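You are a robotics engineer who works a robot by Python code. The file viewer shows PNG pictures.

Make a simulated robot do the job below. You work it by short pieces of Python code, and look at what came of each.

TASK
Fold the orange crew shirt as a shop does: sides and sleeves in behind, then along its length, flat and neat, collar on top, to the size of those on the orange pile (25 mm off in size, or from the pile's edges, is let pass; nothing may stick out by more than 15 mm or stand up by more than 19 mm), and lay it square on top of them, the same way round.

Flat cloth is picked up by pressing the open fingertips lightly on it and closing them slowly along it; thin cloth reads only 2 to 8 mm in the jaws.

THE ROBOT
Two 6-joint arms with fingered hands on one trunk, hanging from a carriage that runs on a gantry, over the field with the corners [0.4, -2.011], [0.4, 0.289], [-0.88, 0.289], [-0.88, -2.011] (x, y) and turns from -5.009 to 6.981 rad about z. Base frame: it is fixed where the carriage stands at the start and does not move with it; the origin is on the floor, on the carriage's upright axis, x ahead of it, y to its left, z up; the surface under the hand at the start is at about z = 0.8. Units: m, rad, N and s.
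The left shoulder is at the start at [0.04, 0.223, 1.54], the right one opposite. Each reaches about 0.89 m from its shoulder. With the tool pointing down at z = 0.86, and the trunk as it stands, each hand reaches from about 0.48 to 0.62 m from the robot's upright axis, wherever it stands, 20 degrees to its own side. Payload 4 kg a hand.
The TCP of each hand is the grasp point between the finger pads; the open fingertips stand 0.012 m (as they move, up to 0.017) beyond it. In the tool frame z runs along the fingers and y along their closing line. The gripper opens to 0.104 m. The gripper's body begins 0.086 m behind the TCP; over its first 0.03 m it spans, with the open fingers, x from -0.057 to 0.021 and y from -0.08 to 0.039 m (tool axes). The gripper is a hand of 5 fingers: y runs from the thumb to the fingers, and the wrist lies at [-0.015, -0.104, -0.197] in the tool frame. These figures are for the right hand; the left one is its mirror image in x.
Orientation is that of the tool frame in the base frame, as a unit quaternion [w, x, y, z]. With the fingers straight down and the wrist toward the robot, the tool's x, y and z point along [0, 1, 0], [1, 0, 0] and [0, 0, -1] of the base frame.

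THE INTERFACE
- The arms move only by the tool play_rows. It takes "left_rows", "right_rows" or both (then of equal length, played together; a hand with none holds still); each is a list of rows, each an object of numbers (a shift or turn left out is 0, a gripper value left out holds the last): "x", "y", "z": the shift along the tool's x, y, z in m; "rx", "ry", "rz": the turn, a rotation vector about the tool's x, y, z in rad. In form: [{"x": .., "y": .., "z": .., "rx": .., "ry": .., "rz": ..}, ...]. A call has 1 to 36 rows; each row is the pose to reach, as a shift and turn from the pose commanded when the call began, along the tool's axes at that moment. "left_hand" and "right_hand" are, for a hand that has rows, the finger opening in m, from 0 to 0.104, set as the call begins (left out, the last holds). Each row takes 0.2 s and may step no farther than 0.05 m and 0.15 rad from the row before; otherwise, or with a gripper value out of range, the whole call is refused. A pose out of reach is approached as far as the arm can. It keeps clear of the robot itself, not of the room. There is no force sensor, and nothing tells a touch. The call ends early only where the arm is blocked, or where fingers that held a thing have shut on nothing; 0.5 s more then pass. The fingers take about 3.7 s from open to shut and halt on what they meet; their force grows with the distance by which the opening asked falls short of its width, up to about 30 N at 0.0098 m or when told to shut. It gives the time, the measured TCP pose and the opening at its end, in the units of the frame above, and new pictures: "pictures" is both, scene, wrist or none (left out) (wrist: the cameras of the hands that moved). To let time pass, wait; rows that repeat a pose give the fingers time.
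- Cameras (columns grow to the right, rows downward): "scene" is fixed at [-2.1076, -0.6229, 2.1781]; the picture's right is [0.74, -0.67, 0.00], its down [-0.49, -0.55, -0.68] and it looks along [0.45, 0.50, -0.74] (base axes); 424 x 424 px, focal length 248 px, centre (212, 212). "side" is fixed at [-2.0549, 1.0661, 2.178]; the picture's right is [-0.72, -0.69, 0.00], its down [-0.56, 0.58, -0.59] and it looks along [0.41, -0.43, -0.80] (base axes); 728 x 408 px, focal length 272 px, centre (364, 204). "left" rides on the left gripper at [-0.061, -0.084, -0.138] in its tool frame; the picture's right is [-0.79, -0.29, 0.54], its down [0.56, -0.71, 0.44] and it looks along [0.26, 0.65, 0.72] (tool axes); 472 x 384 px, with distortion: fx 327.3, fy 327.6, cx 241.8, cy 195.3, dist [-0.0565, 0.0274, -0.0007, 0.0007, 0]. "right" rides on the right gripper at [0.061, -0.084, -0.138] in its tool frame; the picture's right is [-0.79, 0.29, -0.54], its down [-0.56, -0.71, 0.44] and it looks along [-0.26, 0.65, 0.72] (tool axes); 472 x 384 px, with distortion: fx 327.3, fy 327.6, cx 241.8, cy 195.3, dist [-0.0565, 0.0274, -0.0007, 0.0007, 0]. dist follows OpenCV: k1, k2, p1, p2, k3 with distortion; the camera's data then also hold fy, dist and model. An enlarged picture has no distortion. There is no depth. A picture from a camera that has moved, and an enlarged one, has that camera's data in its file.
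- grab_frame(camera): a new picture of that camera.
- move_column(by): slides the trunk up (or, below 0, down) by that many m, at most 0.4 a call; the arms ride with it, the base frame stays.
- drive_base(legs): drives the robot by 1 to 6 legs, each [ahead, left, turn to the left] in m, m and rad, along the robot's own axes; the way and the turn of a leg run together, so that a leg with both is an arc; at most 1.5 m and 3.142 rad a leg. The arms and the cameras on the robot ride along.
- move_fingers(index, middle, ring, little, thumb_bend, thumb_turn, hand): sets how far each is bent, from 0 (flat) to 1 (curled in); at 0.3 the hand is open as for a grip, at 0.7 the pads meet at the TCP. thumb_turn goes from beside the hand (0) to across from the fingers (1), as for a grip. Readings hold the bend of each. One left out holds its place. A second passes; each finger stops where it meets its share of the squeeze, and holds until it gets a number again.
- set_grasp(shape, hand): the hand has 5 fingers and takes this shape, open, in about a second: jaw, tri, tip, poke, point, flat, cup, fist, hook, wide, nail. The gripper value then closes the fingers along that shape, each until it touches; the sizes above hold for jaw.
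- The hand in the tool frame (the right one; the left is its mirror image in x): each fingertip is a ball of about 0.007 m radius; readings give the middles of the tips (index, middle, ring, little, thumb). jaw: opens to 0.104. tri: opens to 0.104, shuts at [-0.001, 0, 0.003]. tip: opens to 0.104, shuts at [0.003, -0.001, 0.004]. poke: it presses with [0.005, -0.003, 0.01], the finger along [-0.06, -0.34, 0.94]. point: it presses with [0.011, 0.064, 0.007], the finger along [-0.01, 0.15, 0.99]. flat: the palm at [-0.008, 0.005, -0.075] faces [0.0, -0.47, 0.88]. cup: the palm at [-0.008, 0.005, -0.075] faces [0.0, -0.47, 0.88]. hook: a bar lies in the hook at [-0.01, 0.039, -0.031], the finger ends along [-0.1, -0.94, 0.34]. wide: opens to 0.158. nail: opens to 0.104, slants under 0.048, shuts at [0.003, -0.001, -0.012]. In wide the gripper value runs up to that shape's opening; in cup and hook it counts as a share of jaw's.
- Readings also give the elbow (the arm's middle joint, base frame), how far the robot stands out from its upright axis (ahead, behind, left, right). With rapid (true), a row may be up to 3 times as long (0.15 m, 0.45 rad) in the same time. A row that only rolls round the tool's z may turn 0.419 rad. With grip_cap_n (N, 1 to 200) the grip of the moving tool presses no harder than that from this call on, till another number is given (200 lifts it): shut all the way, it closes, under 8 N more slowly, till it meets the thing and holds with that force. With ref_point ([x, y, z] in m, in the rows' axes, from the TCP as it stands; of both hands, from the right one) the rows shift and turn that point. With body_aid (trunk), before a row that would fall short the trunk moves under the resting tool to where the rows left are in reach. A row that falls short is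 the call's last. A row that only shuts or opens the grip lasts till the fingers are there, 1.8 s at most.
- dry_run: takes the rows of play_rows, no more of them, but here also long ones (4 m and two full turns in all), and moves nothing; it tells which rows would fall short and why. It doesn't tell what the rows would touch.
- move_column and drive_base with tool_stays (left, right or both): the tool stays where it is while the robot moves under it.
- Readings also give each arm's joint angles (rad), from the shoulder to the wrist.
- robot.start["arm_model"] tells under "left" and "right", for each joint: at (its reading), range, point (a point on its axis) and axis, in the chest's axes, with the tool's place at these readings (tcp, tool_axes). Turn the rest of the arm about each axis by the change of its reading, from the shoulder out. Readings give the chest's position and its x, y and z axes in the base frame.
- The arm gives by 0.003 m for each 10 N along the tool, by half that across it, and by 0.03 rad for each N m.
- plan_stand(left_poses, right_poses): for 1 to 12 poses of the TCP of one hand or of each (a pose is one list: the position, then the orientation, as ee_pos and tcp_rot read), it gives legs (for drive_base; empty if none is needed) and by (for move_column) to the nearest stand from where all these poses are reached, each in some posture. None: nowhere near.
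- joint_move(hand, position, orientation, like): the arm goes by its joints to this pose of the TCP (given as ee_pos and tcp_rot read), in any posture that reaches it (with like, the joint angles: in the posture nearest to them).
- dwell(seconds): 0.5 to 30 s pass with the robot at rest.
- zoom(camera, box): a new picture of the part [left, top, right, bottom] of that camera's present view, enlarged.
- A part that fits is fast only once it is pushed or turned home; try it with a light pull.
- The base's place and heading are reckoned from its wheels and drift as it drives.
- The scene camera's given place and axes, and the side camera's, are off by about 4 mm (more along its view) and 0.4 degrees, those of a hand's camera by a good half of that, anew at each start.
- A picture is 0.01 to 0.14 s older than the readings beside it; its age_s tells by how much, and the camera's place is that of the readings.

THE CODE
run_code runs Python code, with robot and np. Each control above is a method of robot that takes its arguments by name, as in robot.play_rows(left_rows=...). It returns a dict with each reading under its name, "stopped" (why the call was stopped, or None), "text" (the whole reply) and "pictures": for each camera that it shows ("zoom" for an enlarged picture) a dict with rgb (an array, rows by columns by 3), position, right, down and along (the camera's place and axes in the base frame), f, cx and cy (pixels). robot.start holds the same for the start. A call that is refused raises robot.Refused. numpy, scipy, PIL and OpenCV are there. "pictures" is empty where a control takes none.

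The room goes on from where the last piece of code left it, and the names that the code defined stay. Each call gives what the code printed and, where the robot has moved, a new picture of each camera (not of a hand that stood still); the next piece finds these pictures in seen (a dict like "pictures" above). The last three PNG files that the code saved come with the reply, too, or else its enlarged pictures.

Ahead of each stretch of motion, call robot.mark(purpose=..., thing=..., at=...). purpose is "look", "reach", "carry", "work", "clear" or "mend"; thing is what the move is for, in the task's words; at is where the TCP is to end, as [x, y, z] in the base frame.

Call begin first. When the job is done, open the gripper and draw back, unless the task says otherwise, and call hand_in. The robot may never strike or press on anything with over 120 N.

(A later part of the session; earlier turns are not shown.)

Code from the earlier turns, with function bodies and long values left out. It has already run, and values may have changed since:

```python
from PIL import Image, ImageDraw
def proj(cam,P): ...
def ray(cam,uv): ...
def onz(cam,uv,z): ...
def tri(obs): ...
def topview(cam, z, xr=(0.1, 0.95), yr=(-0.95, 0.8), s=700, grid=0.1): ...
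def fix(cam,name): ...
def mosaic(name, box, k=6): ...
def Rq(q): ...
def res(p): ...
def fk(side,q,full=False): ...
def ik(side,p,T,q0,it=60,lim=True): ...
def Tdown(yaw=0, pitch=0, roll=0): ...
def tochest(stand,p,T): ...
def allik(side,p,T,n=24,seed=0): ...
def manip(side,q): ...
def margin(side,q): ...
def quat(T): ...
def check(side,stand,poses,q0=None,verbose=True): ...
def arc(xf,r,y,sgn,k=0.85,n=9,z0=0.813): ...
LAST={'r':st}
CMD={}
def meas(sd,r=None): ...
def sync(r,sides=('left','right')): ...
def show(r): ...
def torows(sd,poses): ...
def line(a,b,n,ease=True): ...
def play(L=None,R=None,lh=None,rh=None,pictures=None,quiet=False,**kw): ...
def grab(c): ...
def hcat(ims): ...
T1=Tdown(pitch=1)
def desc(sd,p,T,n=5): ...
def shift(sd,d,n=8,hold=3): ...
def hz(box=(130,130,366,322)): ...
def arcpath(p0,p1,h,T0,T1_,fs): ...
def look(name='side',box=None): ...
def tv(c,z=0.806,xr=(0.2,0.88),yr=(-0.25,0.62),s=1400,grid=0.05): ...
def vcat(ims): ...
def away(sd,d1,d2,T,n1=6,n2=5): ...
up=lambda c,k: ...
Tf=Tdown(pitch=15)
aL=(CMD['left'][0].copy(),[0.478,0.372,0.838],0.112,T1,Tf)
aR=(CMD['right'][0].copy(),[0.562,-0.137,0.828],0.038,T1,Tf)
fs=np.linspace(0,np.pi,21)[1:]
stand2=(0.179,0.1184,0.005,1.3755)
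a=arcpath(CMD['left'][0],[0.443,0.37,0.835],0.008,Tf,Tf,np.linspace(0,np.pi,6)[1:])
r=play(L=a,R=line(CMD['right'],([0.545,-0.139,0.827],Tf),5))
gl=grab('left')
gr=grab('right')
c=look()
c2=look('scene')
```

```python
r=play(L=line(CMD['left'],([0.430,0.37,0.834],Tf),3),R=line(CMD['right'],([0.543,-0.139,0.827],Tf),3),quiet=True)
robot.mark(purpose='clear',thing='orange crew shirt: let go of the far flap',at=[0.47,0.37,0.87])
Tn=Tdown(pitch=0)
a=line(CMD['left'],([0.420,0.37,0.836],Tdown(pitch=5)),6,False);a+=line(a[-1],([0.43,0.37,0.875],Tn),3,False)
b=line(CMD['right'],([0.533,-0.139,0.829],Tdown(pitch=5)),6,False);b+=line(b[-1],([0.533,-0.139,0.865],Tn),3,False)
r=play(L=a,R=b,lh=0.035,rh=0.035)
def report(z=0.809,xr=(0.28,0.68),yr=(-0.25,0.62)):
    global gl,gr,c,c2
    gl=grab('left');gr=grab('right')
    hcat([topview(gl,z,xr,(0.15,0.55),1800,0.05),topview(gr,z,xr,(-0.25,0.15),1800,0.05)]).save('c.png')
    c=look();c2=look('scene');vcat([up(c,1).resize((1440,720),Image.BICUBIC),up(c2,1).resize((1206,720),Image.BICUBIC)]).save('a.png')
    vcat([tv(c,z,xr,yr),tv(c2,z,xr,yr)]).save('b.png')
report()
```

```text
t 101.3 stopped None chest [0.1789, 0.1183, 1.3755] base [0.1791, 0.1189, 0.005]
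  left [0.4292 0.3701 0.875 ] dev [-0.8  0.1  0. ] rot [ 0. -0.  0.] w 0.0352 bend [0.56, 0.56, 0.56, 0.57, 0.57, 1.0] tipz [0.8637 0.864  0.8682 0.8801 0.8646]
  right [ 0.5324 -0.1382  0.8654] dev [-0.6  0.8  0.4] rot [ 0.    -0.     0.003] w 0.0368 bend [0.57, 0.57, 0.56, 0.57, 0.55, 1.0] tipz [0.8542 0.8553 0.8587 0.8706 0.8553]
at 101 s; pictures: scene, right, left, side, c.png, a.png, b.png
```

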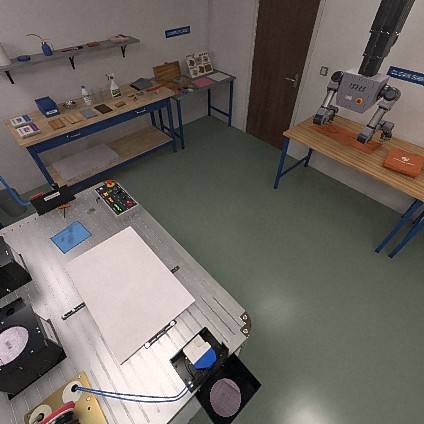

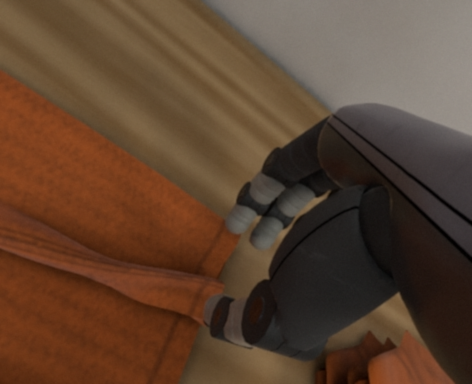

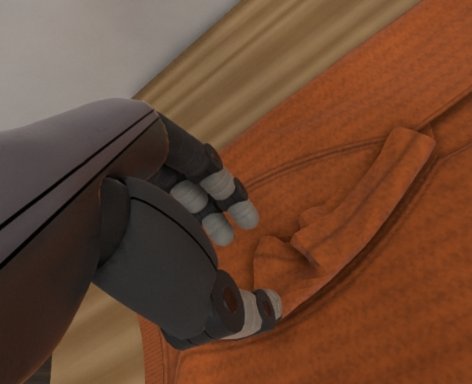

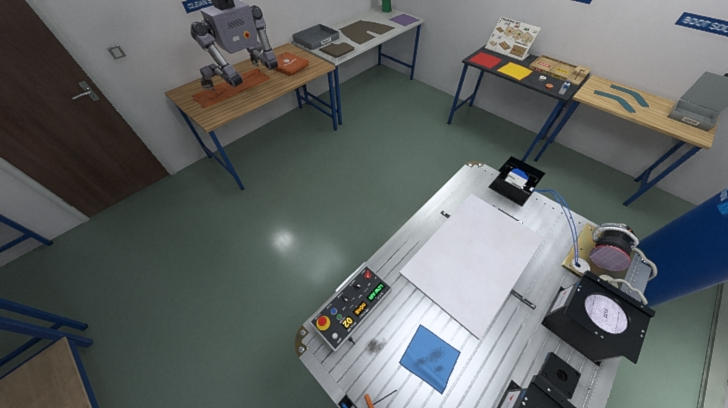

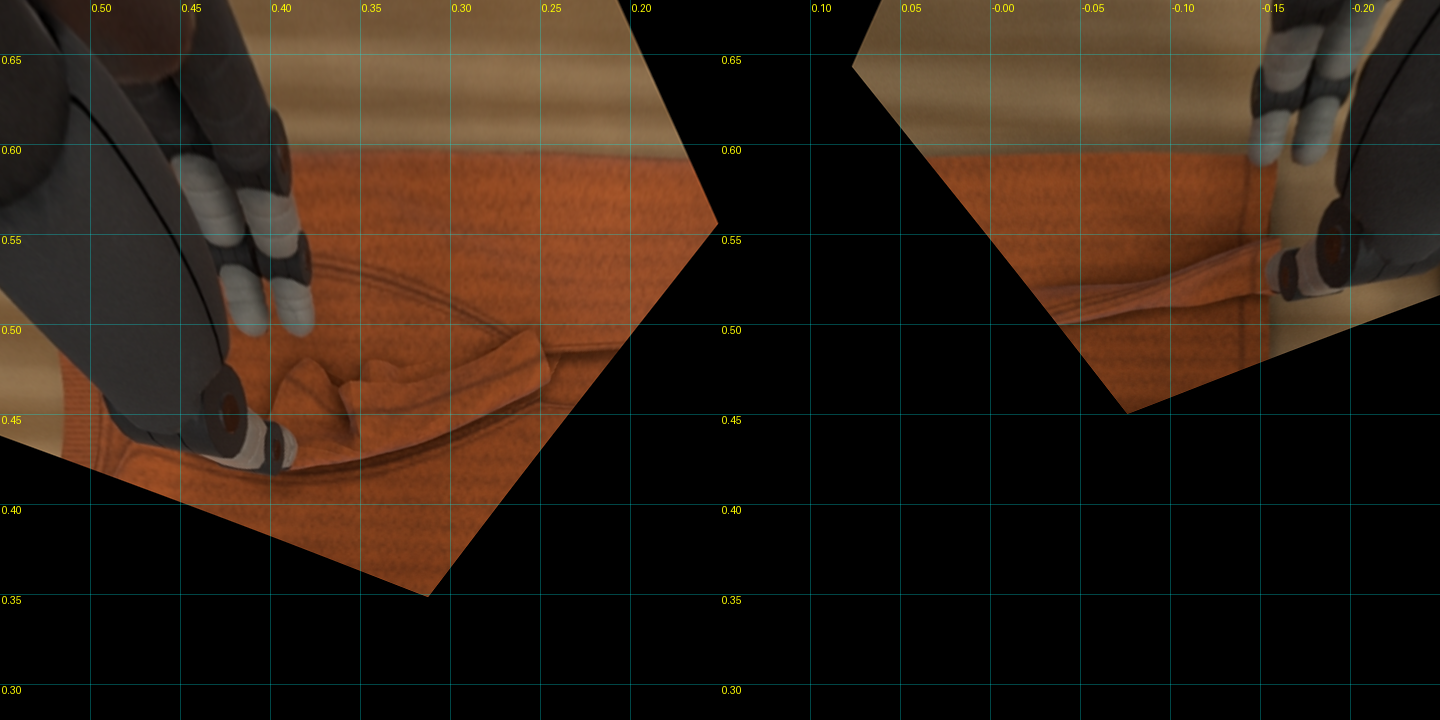

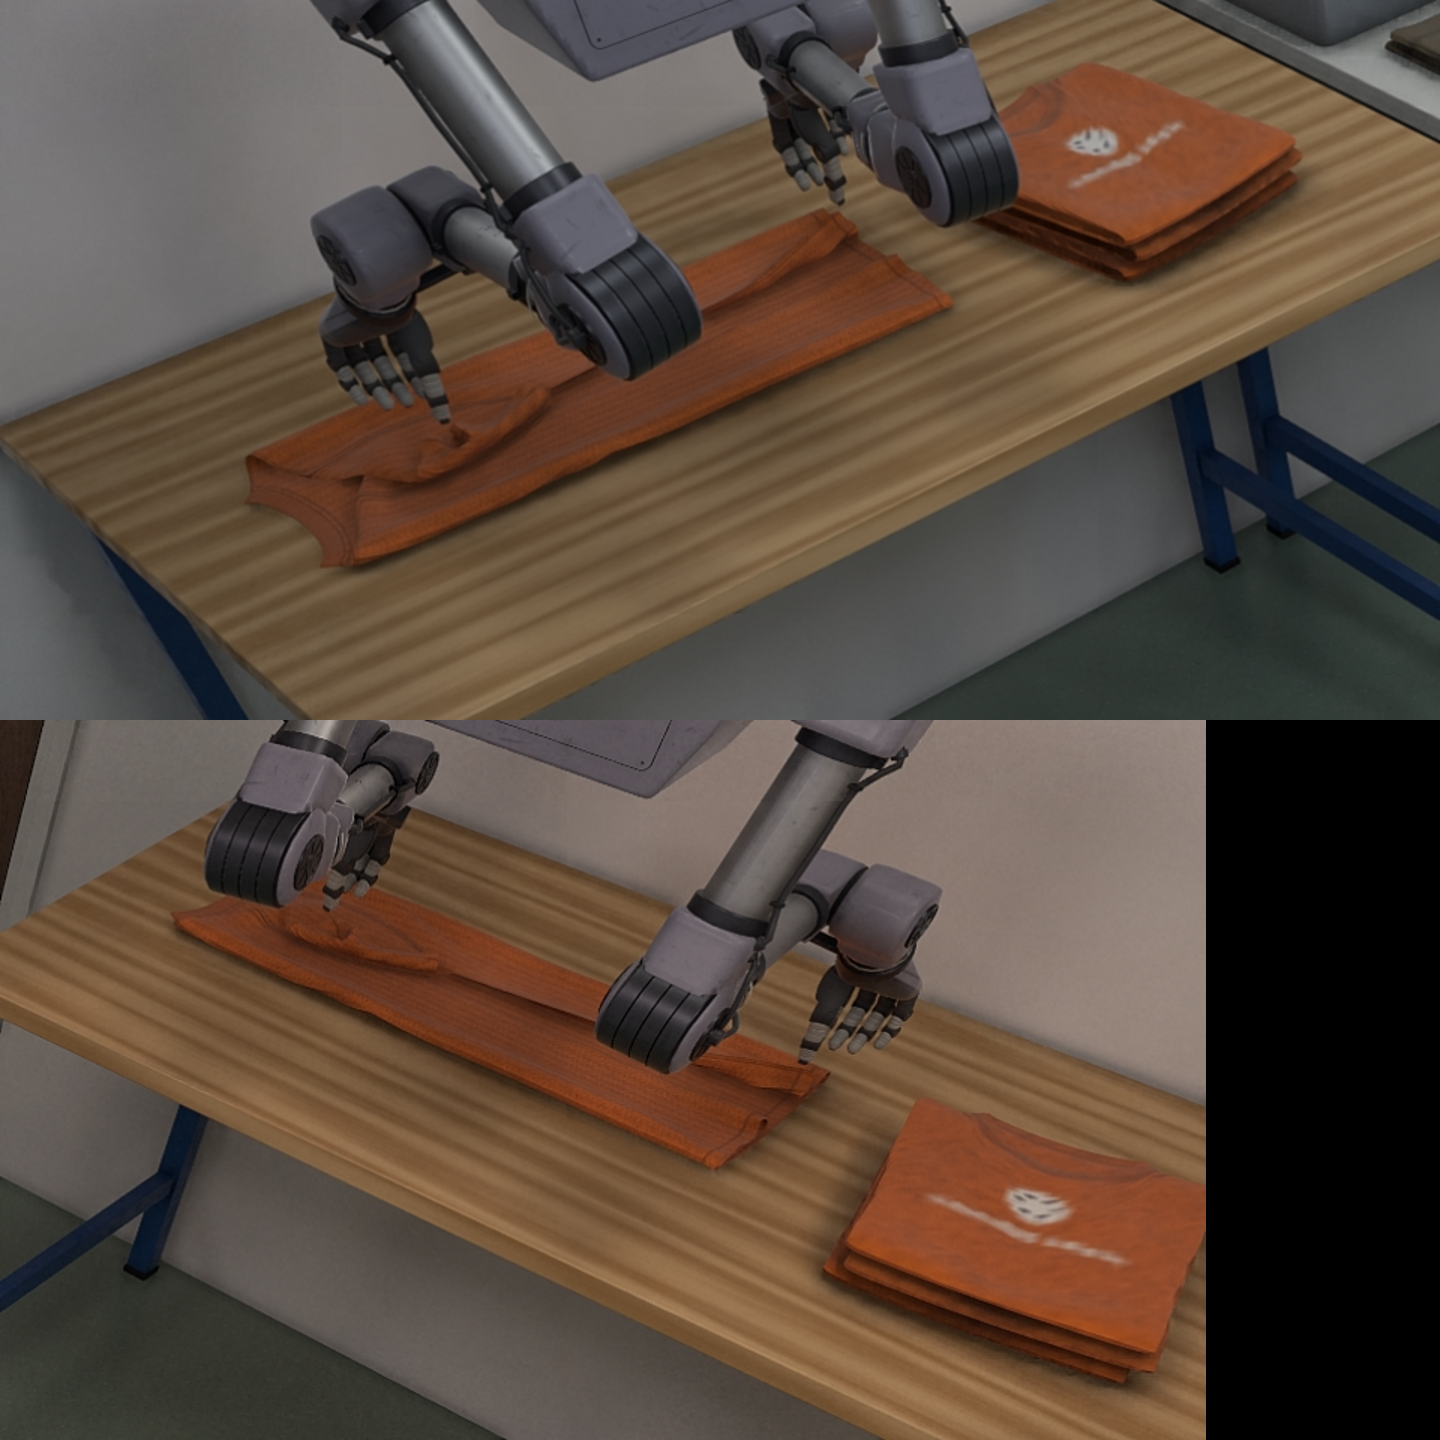

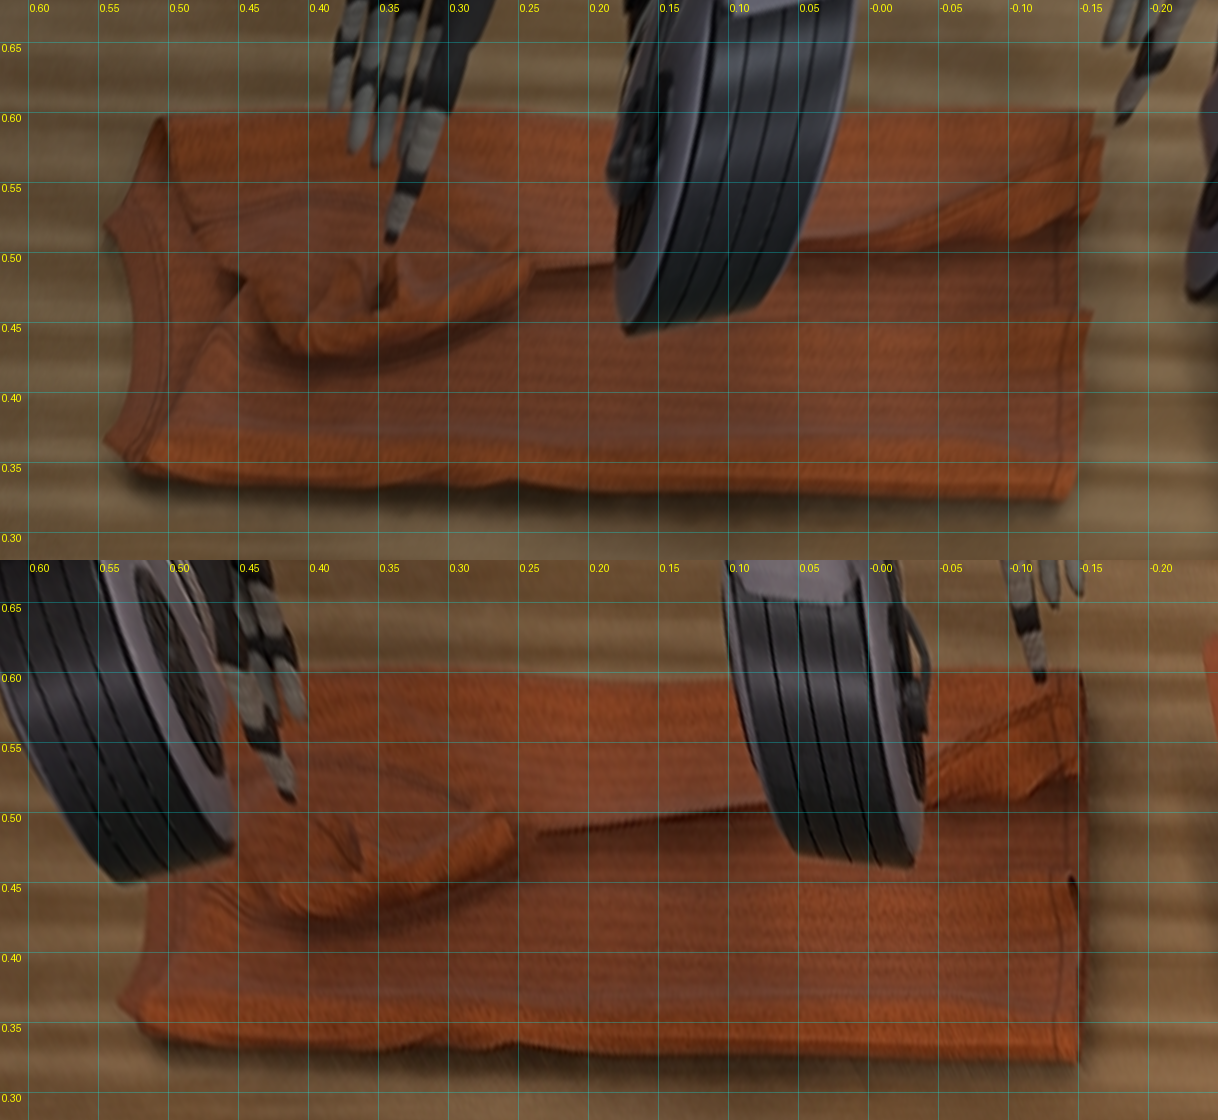

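```python
robot.mark(purpose='work',thing='orange crew shirt: smooth the far cuff and hem corner flat',at=[0.47,0.366,0.818])
def pinpose(pin,w,dz,yaw=0):
    yf=w/2+0.007;yt=-(w/2+0.0075);zf=0.004;zt=0.004-0.002*w/0.104
    th=-np.degrees(np.arcsin((dz-(zf-zt))/(yf-yt)));T=Tdown(yaw=yaw,pitch=th)
    return (np.array(pin)+[0,0,0.007]-T@np.array([0,yf,zf]),T)
pinL=[0.518,0.366,0.8045];pinR=[0.575,-0.128,0.8025];DZ=0.0045
def above(sd,P,h=0.03,n=6,m=4):
    a=line(CMD[sd],(P[0]+[0,0,h],P[1]),n);return a+line(a[-1],P,m)
r=play(L=above('left',pinpose(pinL,0.012,DZ),0.035),R=above('right',pinpose(pinR,0.012,DZ),0.035),lh=0.012,rh=0.012)
hz()
```

```text
t 103.7 stopped None chest [0.179, 0.1184, 1.3756] base [0.1791, 0.1189, 0.005]
  left [0.5053 0.3666 0.8183] dev [-0.5  0.6  0.8] rot [ 0.    -0.003  0.   ] w 0.0126 bend [0.66, 0.66, 0.65, 0.65, 0.65, 1.0] tipz [0.8054 0.8072 0.8081 0.8212 0.8111]
  right [ 0.563  -0.1276  0.8171] dev [0.2 0.4 1.6] rot [-0.001 -0.005  0.   ] w 0.012 bend [0.67, 0.67, 0.65, 0.65, 0.66, 1.0] tipz [0.8046 0.8054 0.8076 0.8196 0.8086]
at 104 s; pictures: scene, right, left, side, h.png
```

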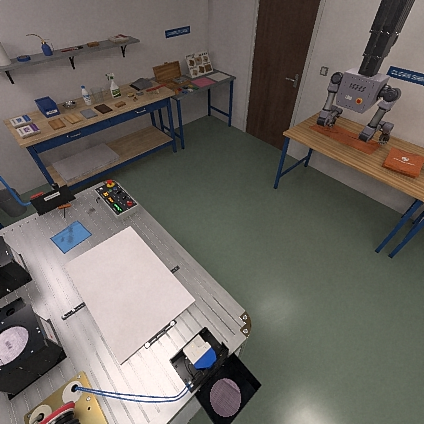

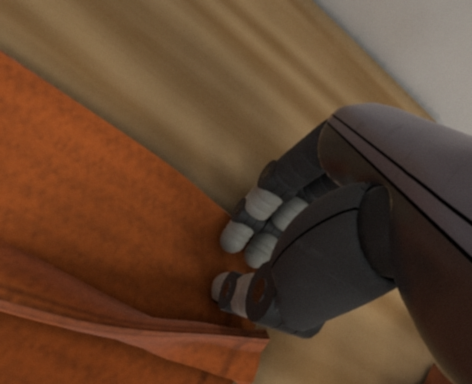

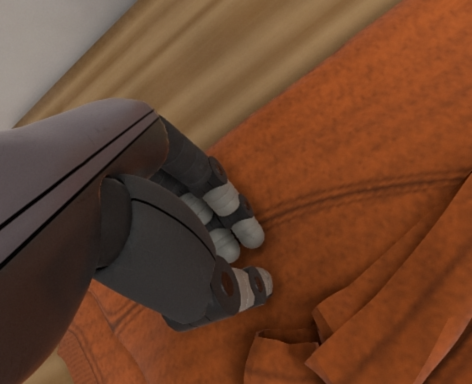

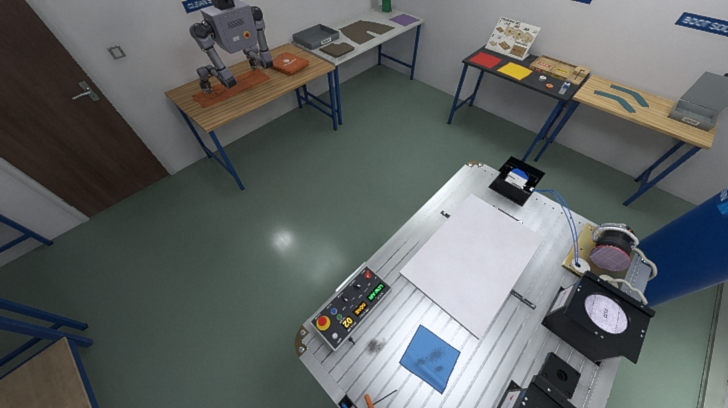

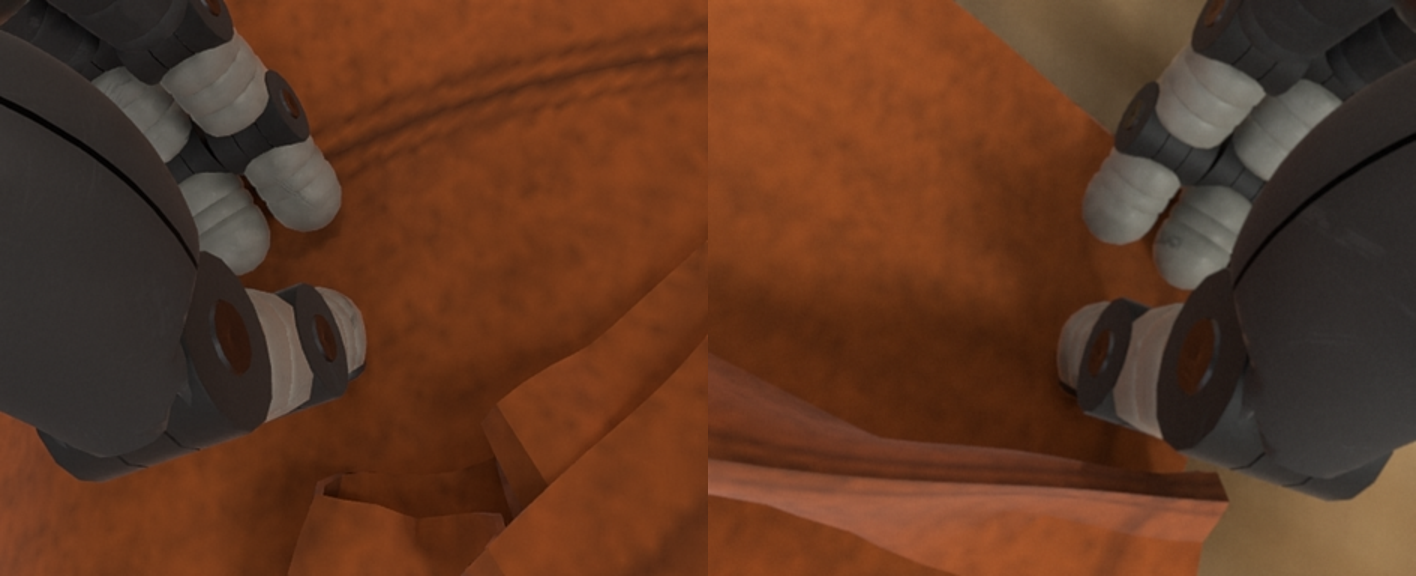

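```python
pinL[2]=0.8038
def sweep(w0,w1,n):
    ws=np.linspace(w0,w1,n+1)[1:]
    return play(L=[pinpose(pinL,w,DZ+0.0007) for w in ws],R=[pinpose(pinR,w,DZ) for w in ws],lh=w1,rh=w1)
r=sweep(0.012,0.058,8);r=sweep(0.058,0.104,8)
report()
```

```text
t 105.9 stopped None chest [0.1794, 0.1184, 1.3755] base [0.1791, 0.1189, 0.005]
  left [0.4825 0.3663 0.8181] dev [0.2 0.3 1.3] rot [ 0.003 -0.003  0.001] w 0.0361 bend [0.56, 0.51, 0.56, 0.56, 0.61, 1.0] tipz [0.8069 0.8052 0.8086 0.821  0.8103]
  right [ 0.5405 -0.1277  0.8166] dev [1.3 0.3 1.4] rot [ 0.    -0.004  0.003] w 0.0384 bend [0.54, 0.5, 0.55, 0.55, 0.6, 1.0] tipz [0.8043 0.8048 0.8084 0.8204 0.8081]
t 108.4 stopped None chest [0.1794, 0.1184, 1.3755] base [0.1791, 0.1189, 0.005]
  left [0.4601 0.366  0.8173] dev [1.  0.  0.9] rot [-0.003 -0.004  0.   ] w 0.103 bend [0.31, 0.3, 0.3, 0.33, 0.33, 0.97] tipz [0.8051 0.8051 0.8082 0.8256 0.8092]
  right [ 0.5171 -0.1274  0.816 ] dev [1.  0.6 1.3] rot [-0.001 -0.003  0.003] w 0.098 bend [0.3, 0.3, 0.3, 0.31, 0.34, 0.98] tipz [0.8053 0.8033 0.8079 0.8256 0.8072]
at 115 s; pictures: scene, right, left, side, c.png, a.png, b.png
```

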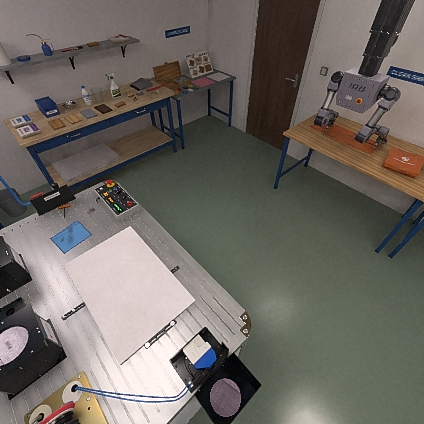

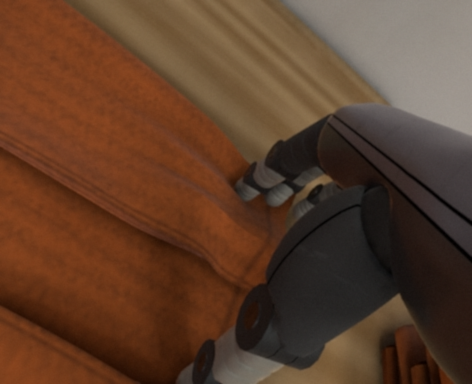

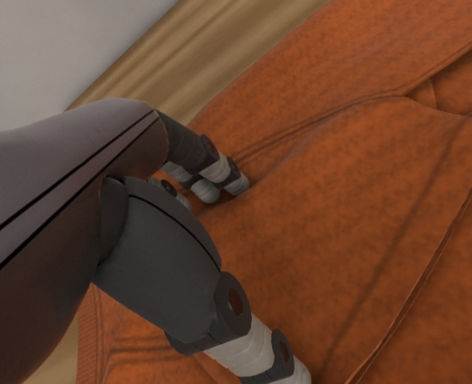

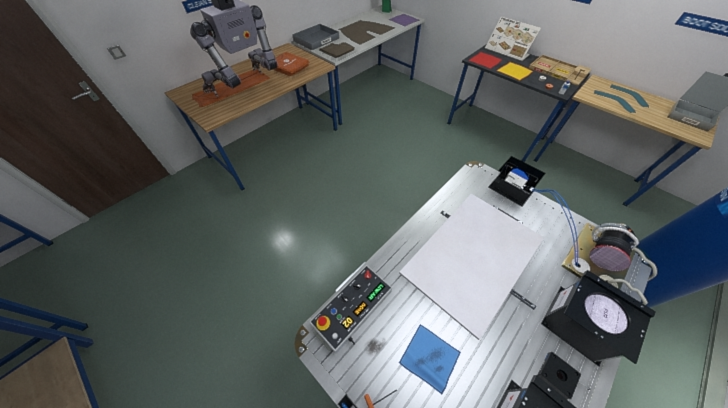

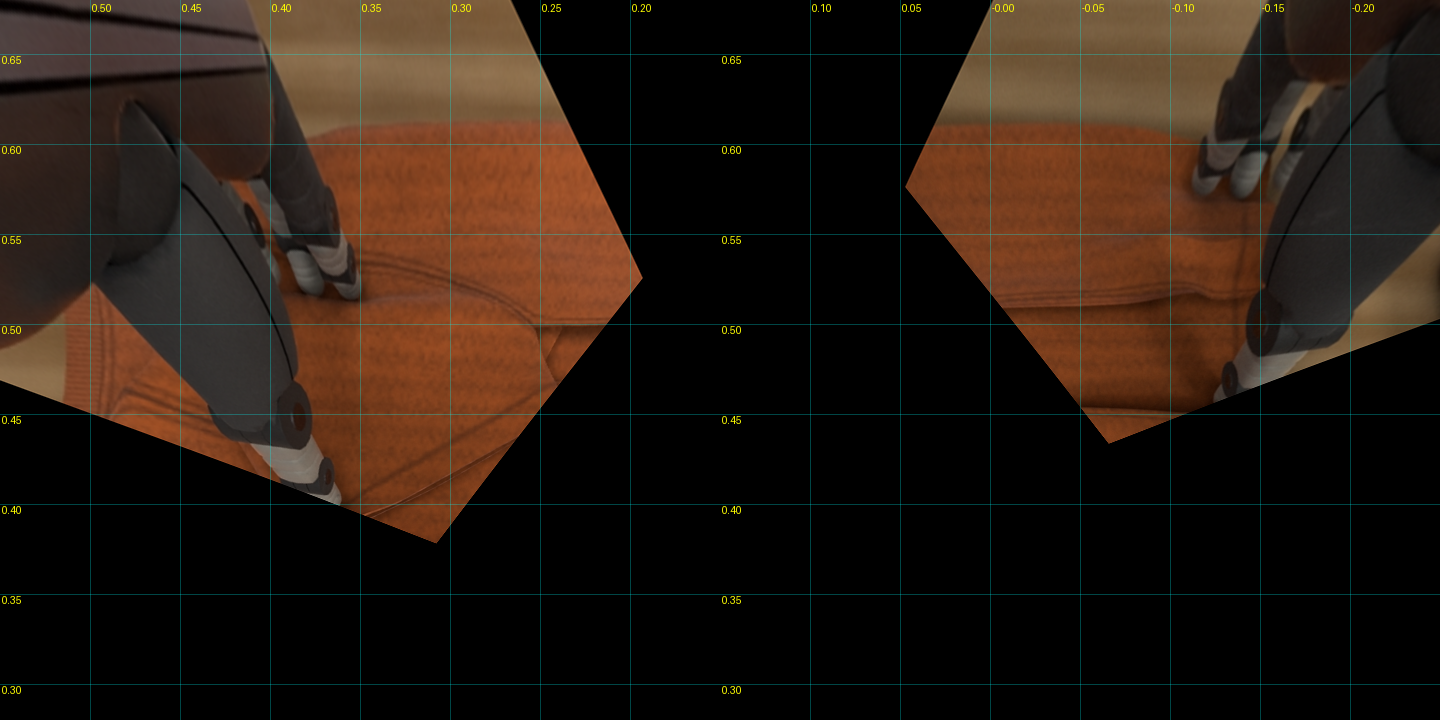

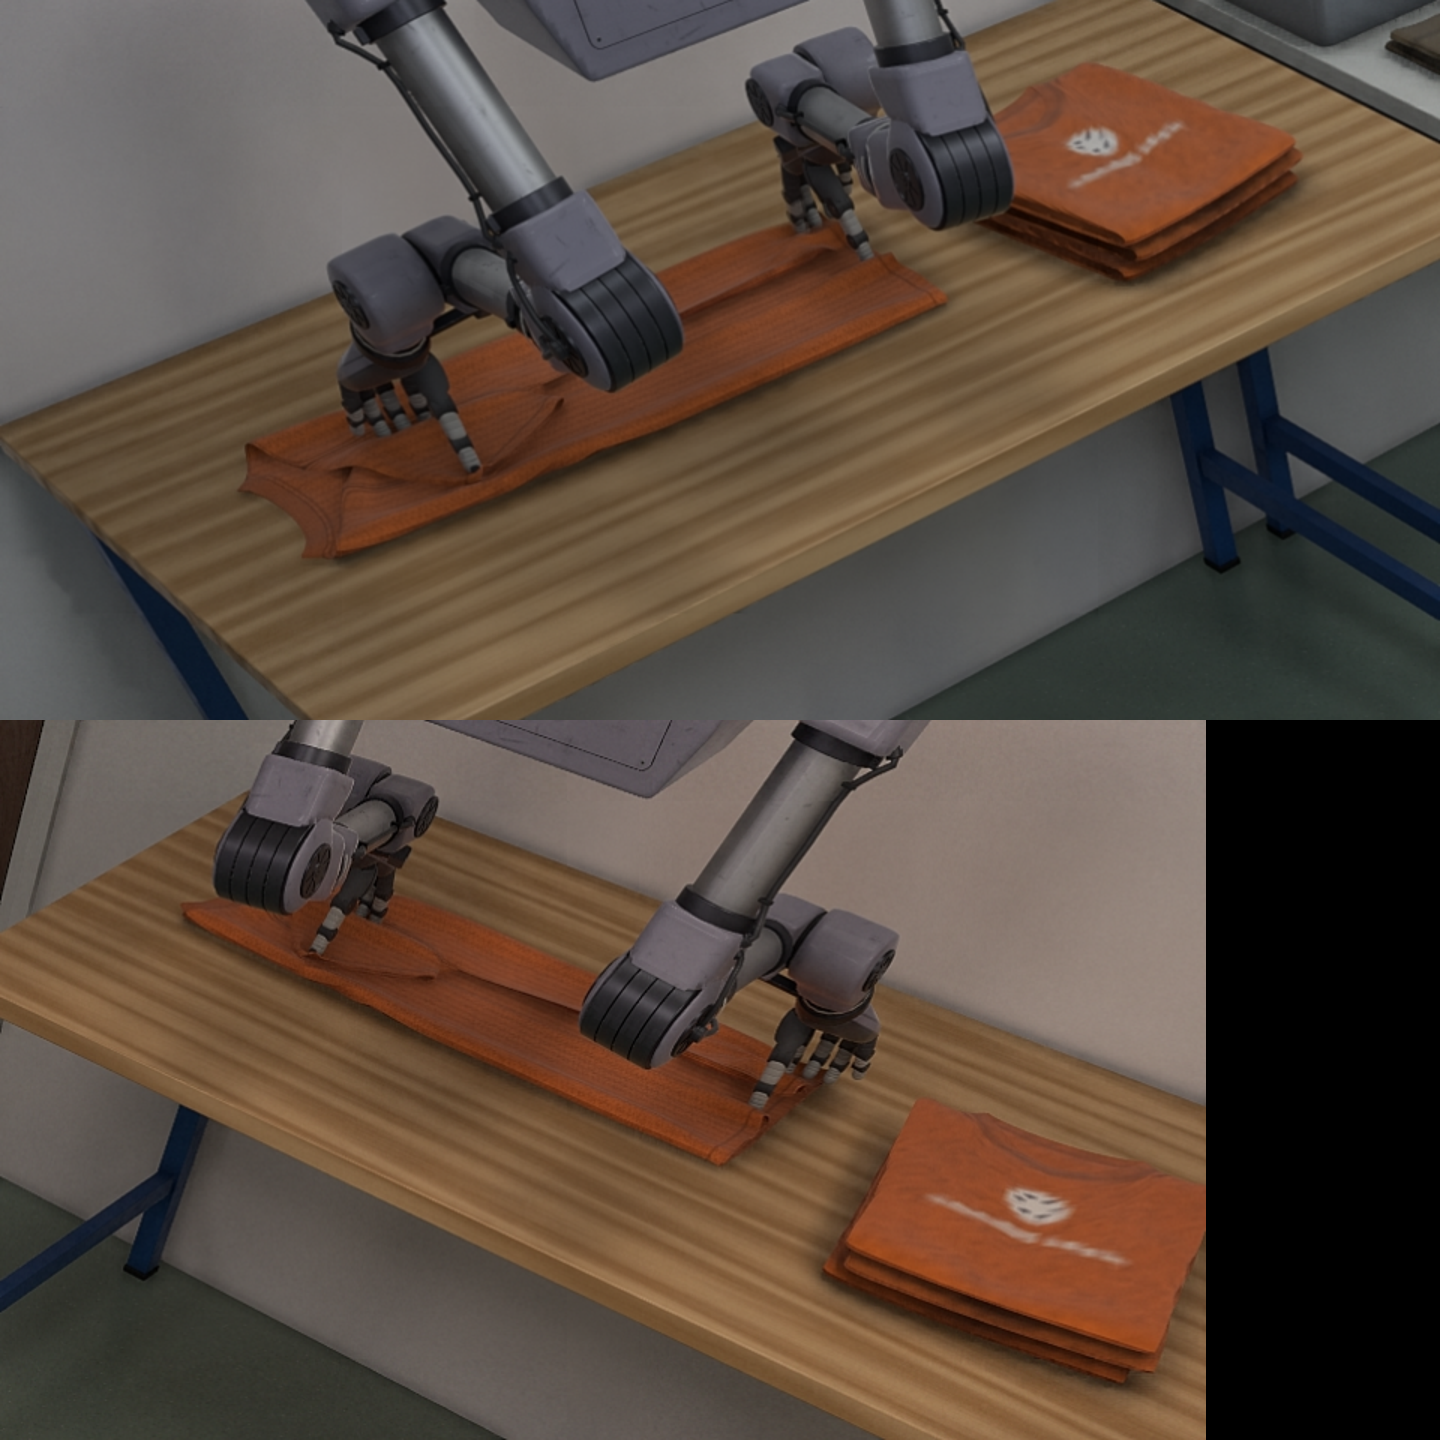

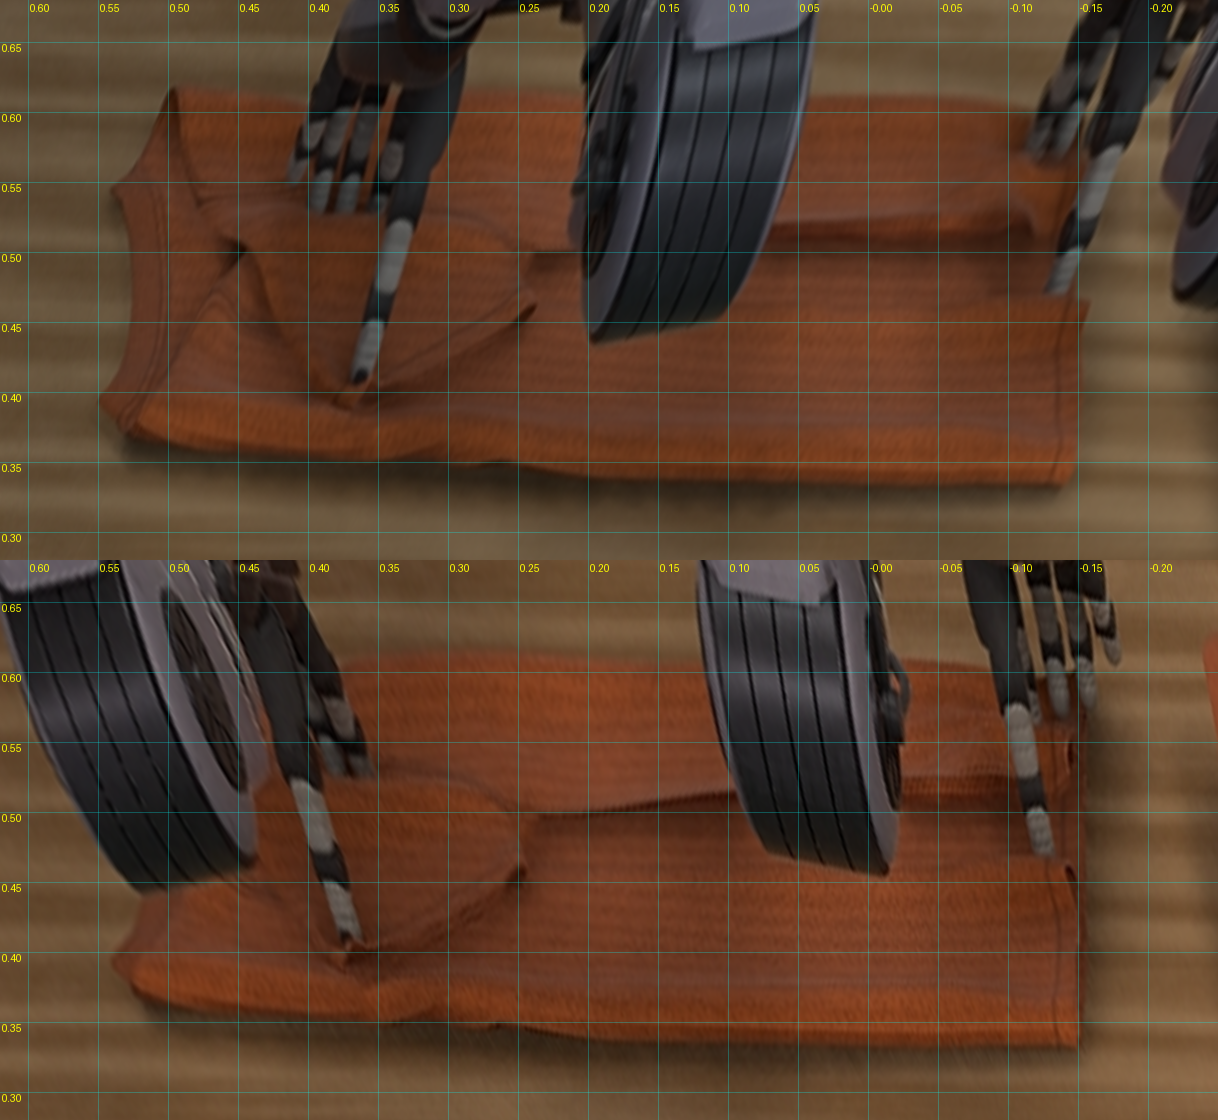

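```python
show(LAST['r'])
r=robot.move_fingers(thumb_bend=0.12,hand='left');LAST['r']=r;show(r);print(r['left_fingertips'])
robot.mark(purpose='clear',thing='orange crew shirt: far flap',at=[0.455,0.366,0.90])
r=play(L=line(CMD['left'],([0.455,0.366,0.90],Tdown()),5),R=line(CMD['right'],([0.515,-0.128,0.90],Tdown()),5))
report()
```

```text
t 108.4 stopped None chest [0.1794, 0.1184, 1.3755] base [0.1791, 0.1189, 0.005]
  left [0.4601 0.366  0.8173] dev [1.  0.  0.9] rot [-0.003 -0.004  0.   ] w 0.103 bend [0.31, 0.3, 0.3, 0.33, 0.33, 0.97] tipz [0.8051 0.8051 0.8082 0.8256 0.8092]
  right [ 0.5171 -0.1274  0.816 ] dev [1.  0.6 1.3] rot [-0.001 -0.003  0.003] w 0.098 bend [0.3, 0.3, 0.3, 0.31, 0.34, 0.98] tipz [0.8053 0.8033 0.8079 0.8256 0.8072]
t 117.6 stopped None chest [0.1793, 0.1184, 1.3755] base [0.1791, 0.1189, 0.005]
  left [0.4597 0.3658 0.8177] dev [ 0.6 -0.2  1.3] rot [-0.001 -0.006  0.   ] w 0.1044 bend [0.38, 0.3, 0.3, 0.31, 0.0, 0.98] tipz [0.8036 0.8062 0.8087 0.8269 0.8166]
  right [ 0.5162 -0.1274  0.8162] dev [0.1 0.6 1.5] rot [-0.001 -0.003  0.003] w 0.0964 bend [0.36, 0.3, 0.3, 0.31, 0.34, 0.98] tipz [0.8031 0.8046 0.8081 0.8258 0.8074]
[[-0.0095, 0.0448, 0.0062], [0.0104, 0.0596, 0.0032], [0.031, 0.059, 0.0007], [0.0533, 0.0534, -0.0174], [0.0026, -0.0726, -0.0044]]
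t 119.7 stopped None chest [0.179, 0.1185, 1.3755] base [0.1791, 0.1189, 0.005]
  left [0.4547 0.3665 0.9006] dev [-0.3  0.5  0.6] rot [ 0.    -0.003  0.   ] w 0.1003 bend [0.41, 0.3, 0.3, 0.31, 0.0, 0.98] tipz [0.8872 0.8906 0.8931 0.9123 0.8978]
  right [ 0.5145 -0.127   0.8999] dev [-0.5  1.  -0.1] rot [0.006 0.    0.003] w 0.0971 bend [0.31, 0.3, 0.3, 0.31, 0.34, 0.98] tipz [0.8903 0.8893 0.8926 0.9101 0.89  ]
at 126 s; pictures: scene, right, left, side, c.png, a.png, b.png
```

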